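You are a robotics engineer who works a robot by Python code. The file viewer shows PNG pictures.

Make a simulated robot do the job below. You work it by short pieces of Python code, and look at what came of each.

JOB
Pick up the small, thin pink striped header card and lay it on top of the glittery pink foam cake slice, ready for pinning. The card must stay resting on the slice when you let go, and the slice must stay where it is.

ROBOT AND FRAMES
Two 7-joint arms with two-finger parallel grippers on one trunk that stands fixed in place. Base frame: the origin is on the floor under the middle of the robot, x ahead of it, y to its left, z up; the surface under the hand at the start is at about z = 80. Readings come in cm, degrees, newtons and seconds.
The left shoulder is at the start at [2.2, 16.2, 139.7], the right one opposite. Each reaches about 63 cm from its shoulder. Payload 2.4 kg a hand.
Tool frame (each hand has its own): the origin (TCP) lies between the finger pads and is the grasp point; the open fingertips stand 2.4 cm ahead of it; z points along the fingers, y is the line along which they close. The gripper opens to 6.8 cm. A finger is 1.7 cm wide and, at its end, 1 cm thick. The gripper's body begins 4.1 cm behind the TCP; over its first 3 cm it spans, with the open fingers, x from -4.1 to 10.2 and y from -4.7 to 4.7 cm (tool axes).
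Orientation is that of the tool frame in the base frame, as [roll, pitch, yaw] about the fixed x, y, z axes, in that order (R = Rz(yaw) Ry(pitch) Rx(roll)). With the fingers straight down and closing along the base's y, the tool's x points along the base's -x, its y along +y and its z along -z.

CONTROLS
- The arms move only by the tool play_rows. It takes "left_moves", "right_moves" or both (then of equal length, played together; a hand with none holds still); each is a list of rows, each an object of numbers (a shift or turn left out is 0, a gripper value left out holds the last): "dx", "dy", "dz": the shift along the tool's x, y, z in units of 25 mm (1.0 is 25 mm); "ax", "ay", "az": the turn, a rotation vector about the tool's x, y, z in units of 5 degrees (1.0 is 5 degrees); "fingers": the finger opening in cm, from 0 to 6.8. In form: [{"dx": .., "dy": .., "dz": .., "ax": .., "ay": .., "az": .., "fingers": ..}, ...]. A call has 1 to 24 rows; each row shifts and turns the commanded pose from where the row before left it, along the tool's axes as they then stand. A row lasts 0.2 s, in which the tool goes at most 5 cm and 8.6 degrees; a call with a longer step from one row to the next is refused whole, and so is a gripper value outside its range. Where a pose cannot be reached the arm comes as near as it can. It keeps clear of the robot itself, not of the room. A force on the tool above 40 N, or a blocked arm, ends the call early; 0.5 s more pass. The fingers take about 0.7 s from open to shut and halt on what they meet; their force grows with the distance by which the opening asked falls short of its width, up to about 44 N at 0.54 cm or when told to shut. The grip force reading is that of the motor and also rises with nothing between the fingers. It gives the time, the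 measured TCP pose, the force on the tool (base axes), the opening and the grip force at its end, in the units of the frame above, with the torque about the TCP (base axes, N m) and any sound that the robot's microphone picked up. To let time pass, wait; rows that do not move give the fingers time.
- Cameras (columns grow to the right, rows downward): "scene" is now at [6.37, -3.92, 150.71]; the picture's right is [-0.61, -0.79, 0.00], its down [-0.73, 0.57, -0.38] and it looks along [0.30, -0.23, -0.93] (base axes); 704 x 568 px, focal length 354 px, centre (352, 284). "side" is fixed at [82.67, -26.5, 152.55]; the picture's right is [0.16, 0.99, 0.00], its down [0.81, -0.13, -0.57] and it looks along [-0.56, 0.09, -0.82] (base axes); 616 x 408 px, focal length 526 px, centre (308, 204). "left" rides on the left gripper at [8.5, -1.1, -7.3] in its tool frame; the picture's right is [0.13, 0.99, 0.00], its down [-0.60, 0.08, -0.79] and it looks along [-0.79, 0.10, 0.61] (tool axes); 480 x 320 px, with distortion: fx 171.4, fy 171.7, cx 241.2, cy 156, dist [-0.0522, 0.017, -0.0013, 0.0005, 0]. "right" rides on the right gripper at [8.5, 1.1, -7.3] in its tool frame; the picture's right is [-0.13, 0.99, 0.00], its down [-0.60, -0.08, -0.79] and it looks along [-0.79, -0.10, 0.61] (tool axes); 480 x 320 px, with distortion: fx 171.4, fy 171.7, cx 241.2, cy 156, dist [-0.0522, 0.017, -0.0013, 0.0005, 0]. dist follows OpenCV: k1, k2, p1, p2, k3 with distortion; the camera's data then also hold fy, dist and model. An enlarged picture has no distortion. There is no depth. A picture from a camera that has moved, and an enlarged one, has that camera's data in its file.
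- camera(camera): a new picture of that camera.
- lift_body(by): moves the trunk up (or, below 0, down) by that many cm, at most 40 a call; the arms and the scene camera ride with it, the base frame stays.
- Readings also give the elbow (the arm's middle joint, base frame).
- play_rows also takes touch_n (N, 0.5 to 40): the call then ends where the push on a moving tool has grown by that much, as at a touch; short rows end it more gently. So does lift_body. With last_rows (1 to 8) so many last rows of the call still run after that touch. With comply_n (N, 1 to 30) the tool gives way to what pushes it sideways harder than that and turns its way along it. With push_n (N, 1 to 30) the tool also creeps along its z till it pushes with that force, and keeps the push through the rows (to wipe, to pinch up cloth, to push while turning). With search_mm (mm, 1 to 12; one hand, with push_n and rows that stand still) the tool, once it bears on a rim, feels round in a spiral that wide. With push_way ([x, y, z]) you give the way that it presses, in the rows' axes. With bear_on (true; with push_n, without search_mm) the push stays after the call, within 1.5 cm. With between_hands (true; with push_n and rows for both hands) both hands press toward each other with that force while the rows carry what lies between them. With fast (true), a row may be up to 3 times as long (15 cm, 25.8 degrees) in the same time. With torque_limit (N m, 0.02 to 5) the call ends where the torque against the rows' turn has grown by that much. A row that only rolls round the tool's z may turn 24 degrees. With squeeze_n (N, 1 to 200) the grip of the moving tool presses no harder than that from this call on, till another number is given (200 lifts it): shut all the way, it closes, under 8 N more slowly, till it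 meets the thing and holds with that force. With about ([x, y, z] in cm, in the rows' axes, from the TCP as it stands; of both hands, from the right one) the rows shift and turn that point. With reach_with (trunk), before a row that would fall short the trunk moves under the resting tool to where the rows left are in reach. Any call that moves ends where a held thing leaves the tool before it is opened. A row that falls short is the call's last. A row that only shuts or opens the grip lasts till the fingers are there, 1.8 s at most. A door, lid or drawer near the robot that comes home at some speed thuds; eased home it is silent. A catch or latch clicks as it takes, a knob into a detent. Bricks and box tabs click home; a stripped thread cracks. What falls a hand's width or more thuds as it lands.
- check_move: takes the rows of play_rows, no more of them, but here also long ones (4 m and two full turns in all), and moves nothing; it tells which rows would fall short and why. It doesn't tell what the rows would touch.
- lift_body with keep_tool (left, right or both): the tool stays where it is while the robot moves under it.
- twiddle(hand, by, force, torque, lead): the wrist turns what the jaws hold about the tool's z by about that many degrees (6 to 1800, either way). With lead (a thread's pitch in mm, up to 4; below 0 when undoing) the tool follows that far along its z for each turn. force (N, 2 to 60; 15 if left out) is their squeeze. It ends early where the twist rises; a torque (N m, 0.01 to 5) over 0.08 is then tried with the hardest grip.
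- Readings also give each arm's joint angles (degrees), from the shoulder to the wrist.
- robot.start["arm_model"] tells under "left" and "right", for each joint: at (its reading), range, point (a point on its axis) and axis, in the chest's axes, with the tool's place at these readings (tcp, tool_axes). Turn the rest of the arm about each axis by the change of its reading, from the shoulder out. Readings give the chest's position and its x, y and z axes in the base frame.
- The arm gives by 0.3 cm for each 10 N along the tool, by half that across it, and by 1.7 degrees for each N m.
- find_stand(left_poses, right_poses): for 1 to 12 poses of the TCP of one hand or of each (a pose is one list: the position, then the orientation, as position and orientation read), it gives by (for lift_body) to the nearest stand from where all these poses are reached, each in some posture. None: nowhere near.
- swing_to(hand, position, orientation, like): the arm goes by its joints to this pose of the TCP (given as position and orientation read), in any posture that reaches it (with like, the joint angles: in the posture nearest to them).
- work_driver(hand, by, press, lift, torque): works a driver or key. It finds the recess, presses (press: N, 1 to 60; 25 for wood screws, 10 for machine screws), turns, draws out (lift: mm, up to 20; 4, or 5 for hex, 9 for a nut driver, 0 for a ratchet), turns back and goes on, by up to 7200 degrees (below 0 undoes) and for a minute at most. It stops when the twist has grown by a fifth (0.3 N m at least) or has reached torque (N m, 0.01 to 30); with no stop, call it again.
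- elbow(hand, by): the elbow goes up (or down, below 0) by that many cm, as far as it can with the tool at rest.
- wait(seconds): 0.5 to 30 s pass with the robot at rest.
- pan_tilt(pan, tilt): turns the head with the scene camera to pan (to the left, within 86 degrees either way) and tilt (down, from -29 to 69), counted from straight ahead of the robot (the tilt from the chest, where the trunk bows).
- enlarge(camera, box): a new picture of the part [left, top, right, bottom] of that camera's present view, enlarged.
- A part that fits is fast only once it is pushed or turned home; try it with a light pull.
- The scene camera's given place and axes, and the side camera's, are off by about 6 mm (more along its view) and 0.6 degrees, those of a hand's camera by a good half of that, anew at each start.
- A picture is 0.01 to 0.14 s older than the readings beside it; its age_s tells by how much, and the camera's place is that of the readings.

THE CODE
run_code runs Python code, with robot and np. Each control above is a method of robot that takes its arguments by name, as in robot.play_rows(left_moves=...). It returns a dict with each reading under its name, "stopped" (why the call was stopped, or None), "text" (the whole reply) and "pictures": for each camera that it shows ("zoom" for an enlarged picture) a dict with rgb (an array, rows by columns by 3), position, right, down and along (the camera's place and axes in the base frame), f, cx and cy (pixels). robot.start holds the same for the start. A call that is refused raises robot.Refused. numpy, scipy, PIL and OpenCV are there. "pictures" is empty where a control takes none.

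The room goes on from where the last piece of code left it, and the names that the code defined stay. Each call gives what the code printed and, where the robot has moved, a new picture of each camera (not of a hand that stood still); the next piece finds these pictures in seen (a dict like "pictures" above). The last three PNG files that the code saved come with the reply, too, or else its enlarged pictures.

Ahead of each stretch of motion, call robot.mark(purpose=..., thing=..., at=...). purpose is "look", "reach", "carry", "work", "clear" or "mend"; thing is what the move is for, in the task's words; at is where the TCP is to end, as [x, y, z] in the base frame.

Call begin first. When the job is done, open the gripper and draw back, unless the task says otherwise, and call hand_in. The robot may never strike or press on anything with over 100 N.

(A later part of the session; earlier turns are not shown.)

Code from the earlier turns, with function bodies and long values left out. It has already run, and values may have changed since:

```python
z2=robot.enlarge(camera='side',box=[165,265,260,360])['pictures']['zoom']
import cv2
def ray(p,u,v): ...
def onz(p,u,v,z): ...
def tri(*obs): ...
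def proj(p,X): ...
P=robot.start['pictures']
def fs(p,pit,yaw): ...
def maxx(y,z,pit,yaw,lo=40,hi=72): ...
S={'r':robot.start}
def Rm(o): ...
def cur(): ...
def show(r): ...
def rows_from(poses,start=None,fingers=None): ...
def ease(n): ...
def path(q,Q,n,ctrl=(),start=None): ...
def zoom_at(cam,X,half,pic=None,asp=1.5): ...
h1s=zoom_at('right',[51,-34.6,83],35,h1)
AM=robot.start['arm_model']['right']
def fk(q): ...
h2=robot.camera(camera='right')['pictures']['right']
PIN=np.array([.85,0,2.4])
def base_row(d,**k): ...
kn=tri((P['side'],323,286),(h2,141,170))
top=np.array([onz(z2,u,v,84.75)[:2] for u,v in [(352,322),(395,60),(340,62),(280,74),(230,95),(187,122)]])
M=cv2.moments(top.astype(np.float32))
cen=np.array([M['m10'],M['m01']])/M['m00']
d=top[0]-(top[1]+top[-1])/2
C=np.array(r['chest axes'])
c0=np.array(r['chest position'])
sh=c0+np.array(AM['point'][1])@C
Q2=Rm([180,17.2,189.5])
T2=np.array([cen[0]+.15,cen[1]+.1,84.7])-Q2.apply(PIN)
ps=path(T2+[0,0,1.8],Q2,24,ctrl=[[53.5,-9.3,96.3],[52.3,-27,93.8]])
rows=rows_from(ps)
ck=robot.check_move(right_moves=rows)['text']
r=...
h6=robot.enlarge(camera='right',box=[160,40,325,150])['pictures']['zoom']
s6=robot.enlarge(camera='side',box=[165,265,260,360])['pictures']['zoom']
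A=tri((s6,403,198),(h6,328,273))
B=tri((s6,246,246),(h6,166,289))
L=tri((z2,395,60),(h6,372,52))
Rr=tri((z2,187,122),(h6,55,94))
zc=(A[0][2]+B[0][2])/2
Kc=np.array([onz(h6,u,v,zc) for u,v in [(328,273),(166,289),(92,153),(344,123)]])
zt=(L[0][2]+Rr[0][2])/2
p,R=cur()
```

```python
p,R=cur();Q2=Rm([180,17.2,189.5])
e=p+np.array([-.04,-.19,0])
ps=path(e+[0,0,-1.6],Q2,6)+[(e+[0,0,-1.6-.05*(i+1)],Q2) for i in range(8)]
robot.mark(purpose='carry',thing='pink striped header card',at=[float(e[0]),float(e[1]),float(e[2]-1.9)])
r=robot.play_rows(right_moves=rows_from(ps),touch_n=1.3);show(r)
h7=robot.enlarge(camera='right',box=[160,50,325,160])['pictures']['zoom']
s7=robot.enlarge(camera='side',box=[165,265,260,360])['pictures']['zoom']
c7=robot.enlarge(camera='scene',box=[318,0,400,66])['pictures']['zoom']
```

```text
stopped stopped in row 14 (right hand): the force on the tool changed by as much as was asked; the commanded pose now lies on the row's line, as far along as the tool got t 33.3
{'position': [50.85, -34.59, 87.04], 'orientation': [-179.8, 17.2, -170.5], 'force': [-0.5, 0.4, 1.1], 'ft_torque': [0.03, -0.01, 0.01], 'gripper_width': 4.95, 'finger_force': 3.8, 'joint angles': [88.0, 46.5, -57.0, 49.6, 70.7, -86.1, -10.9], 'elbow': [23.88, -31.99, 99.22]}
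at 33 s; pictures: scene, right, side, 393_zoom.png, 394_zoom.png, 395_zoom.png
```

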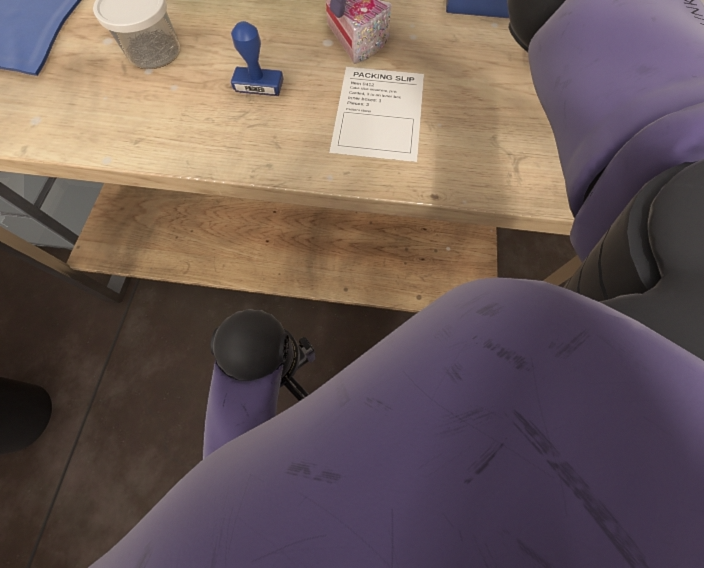

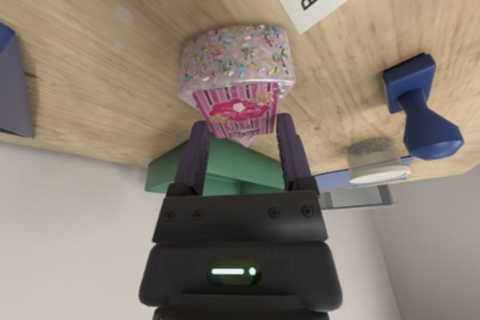

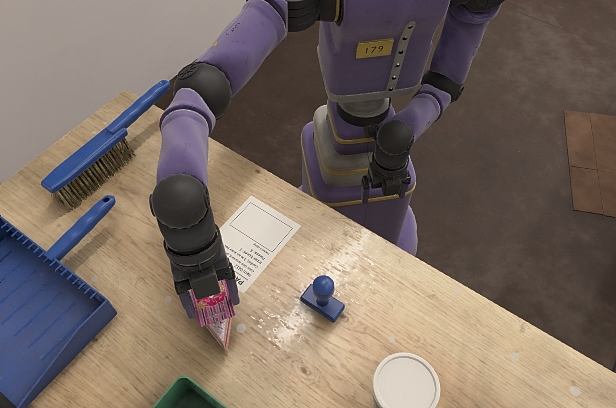

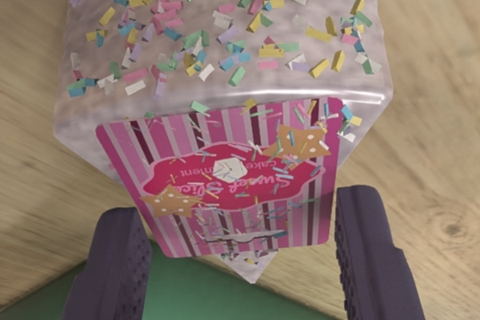

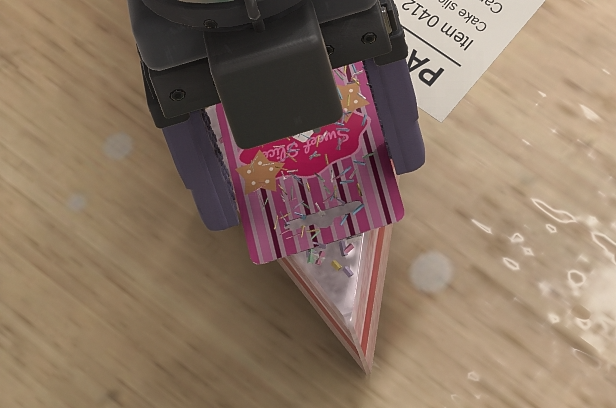

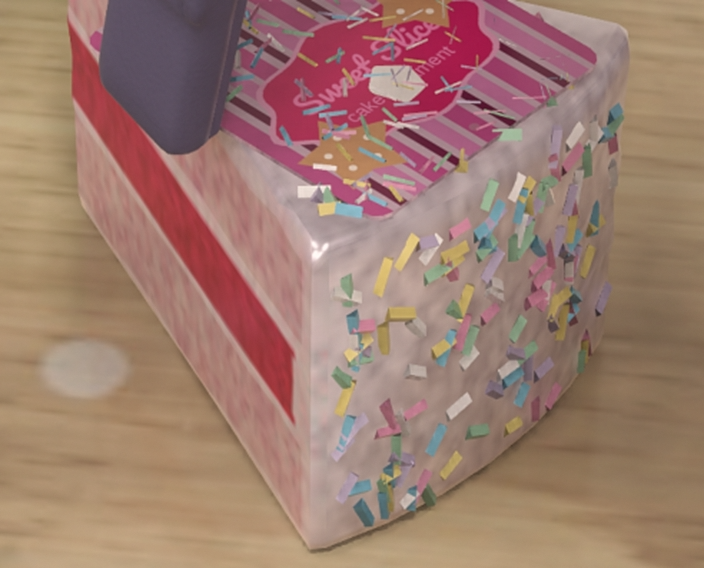

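```python
robot.mark(purpose='clear',thing='pink striped header card',at=[46.5,-34.8,95.5])
r=robot.play_rows(right_moves=[{'fingers':6.8}]);show(r)
s8=robot.enlarge(camera='side',box=[165,265,260,360])['pictures']['zoom']
p,R=cur()
rows=rows_from(path([45.0,-34.8,96.0],R,10,ctrl=[p+[0,0,7]]))
print(robot.check_move(right_moves=rows)['text'])
```

```text
stopped None t 34.0
{'position': [50.83, -34.55, 87.03], 'orientation': [179.9, 17.0, -170.6], 'force': [0.6, -0.6, -0.4], 'mean force': [0.21, 0.05, 0.38], 'ft_torque': [0.02, -0.01, 0.04], 'gripper_width': 6.78, 'finger_force': 0.0, 'joint angles': [87.9, 46.6, -57.0, 49.9, 70.7, -86.2, -10.7], 'elbow': [23.88, -31.99, 99.22]}
every row is in reach
at 34 s; pictures: scene, right, side, 398_zoom.png
```

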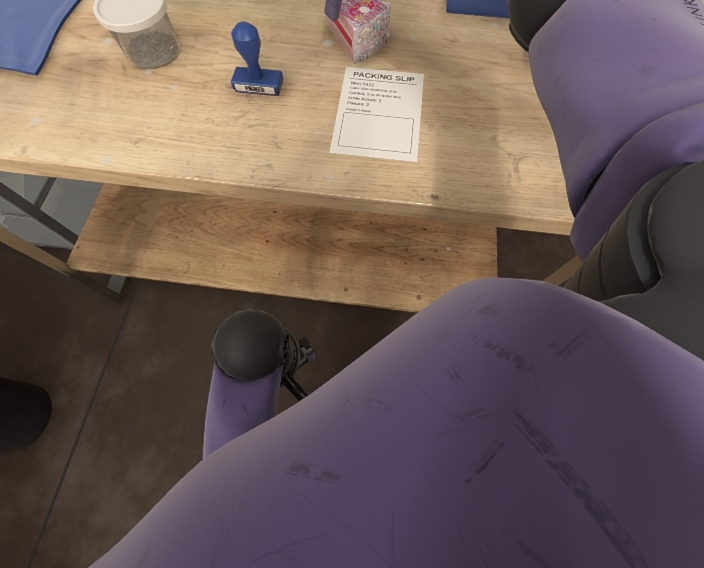

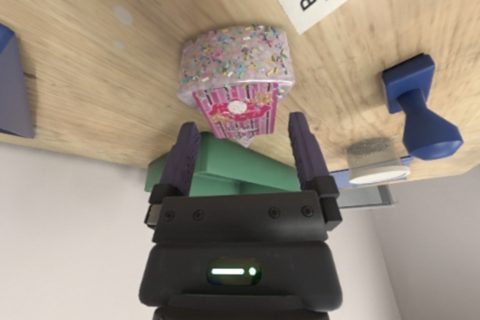

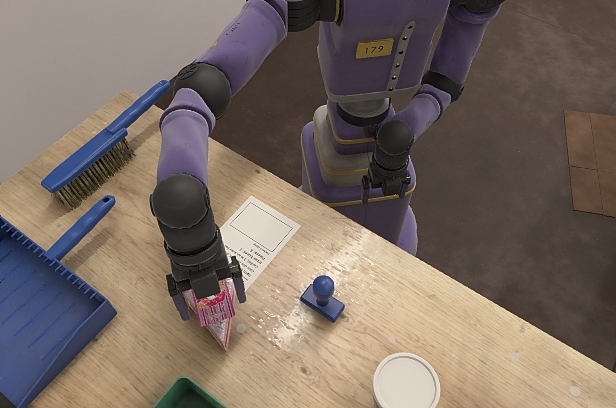

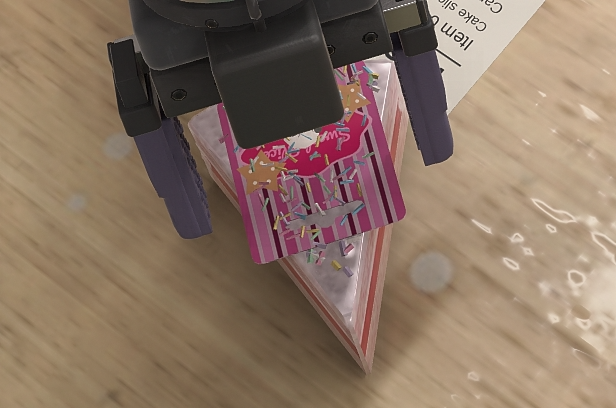

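```python
p,R=cur()
rows=rows_from(path([44.5,-34.8,98.0],R,10,ctrl=[p+[0,0,8]]))
ck=robot.check_move(right_moves=rows)['text'];print(ck)
if 'every row' in ck:
    robot.mark(purpose='clear',thing='pink striped header card',at=[44.5,-34.8,98.0])
    r=robot.play_rows(right_moves=rows);show(r)
s9=robot.enlarge(camera='side',box=[165,265,260,360])['pictures']['zoom']
c9=robot.enlarge(camera='scene',box=[318,0,400,66])['pictures']['zoom']
h9=zoom_at('right',[51,-34.6,84],40)
```

```text
every row is in reach
stopped None t 37.0
{'position': [44.55, -34.77, 97.99], 'orientation': [179.9, 17.0, -170.7], 'force': [-0.1, 0.4, -0.6], 'ft_torque': [0.01, 0.01, -0.02], 'gripper_width': 6.78, 'finger_force': 0.1, 'joint angles': [96.9, 58.1, -51.1, 70.9, 75.2, -106.7, -1.5], 'elbow': [20.6, -35.31, 102.5]}
at 37 s; pictures: scene, right, side, 403_zoom.png, 404_zoom.png, 406_zoom.png
```

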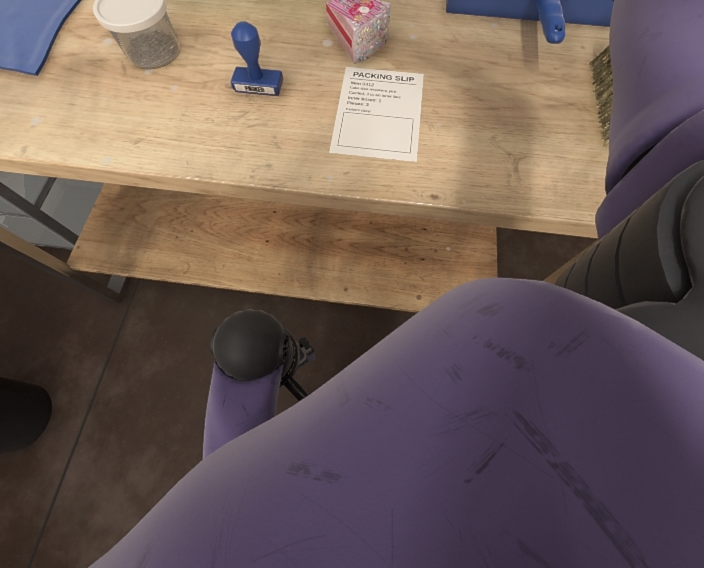

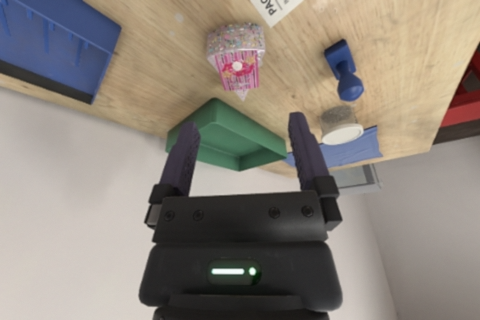

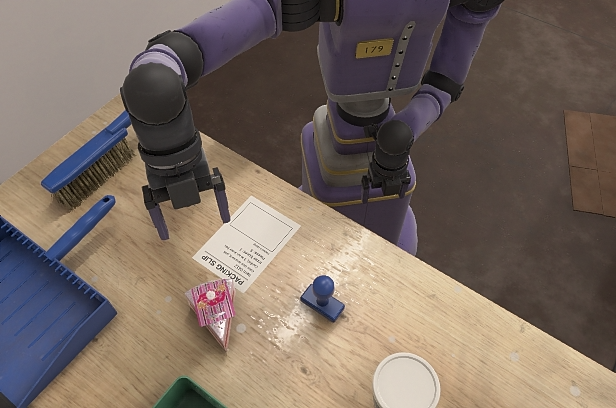

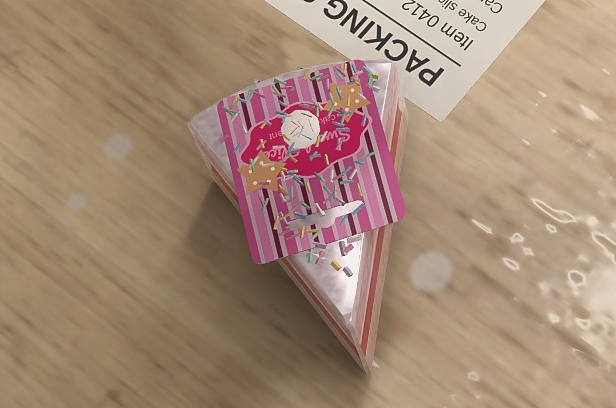

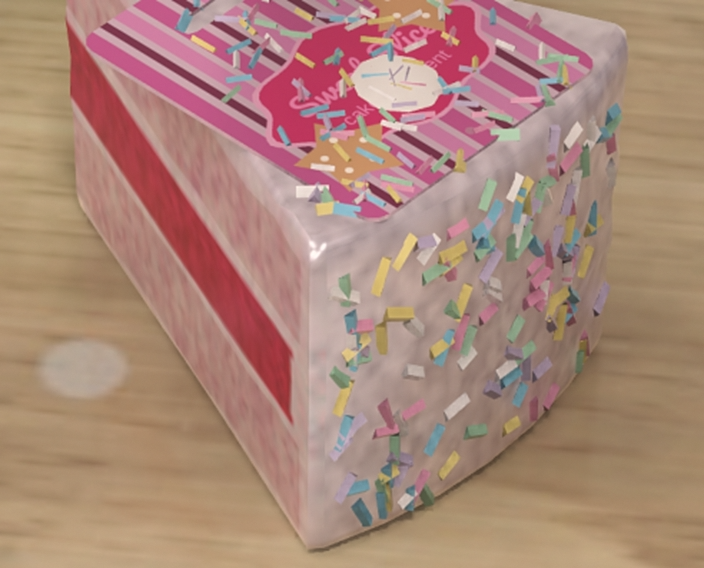

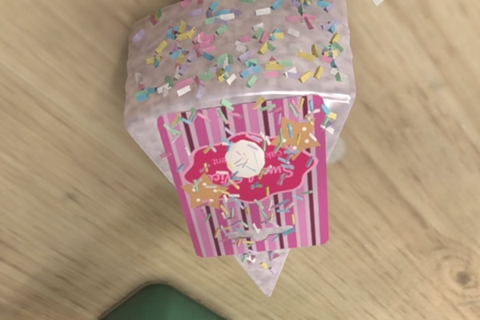

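Request:
hand_in()

```text
Handed in.
```

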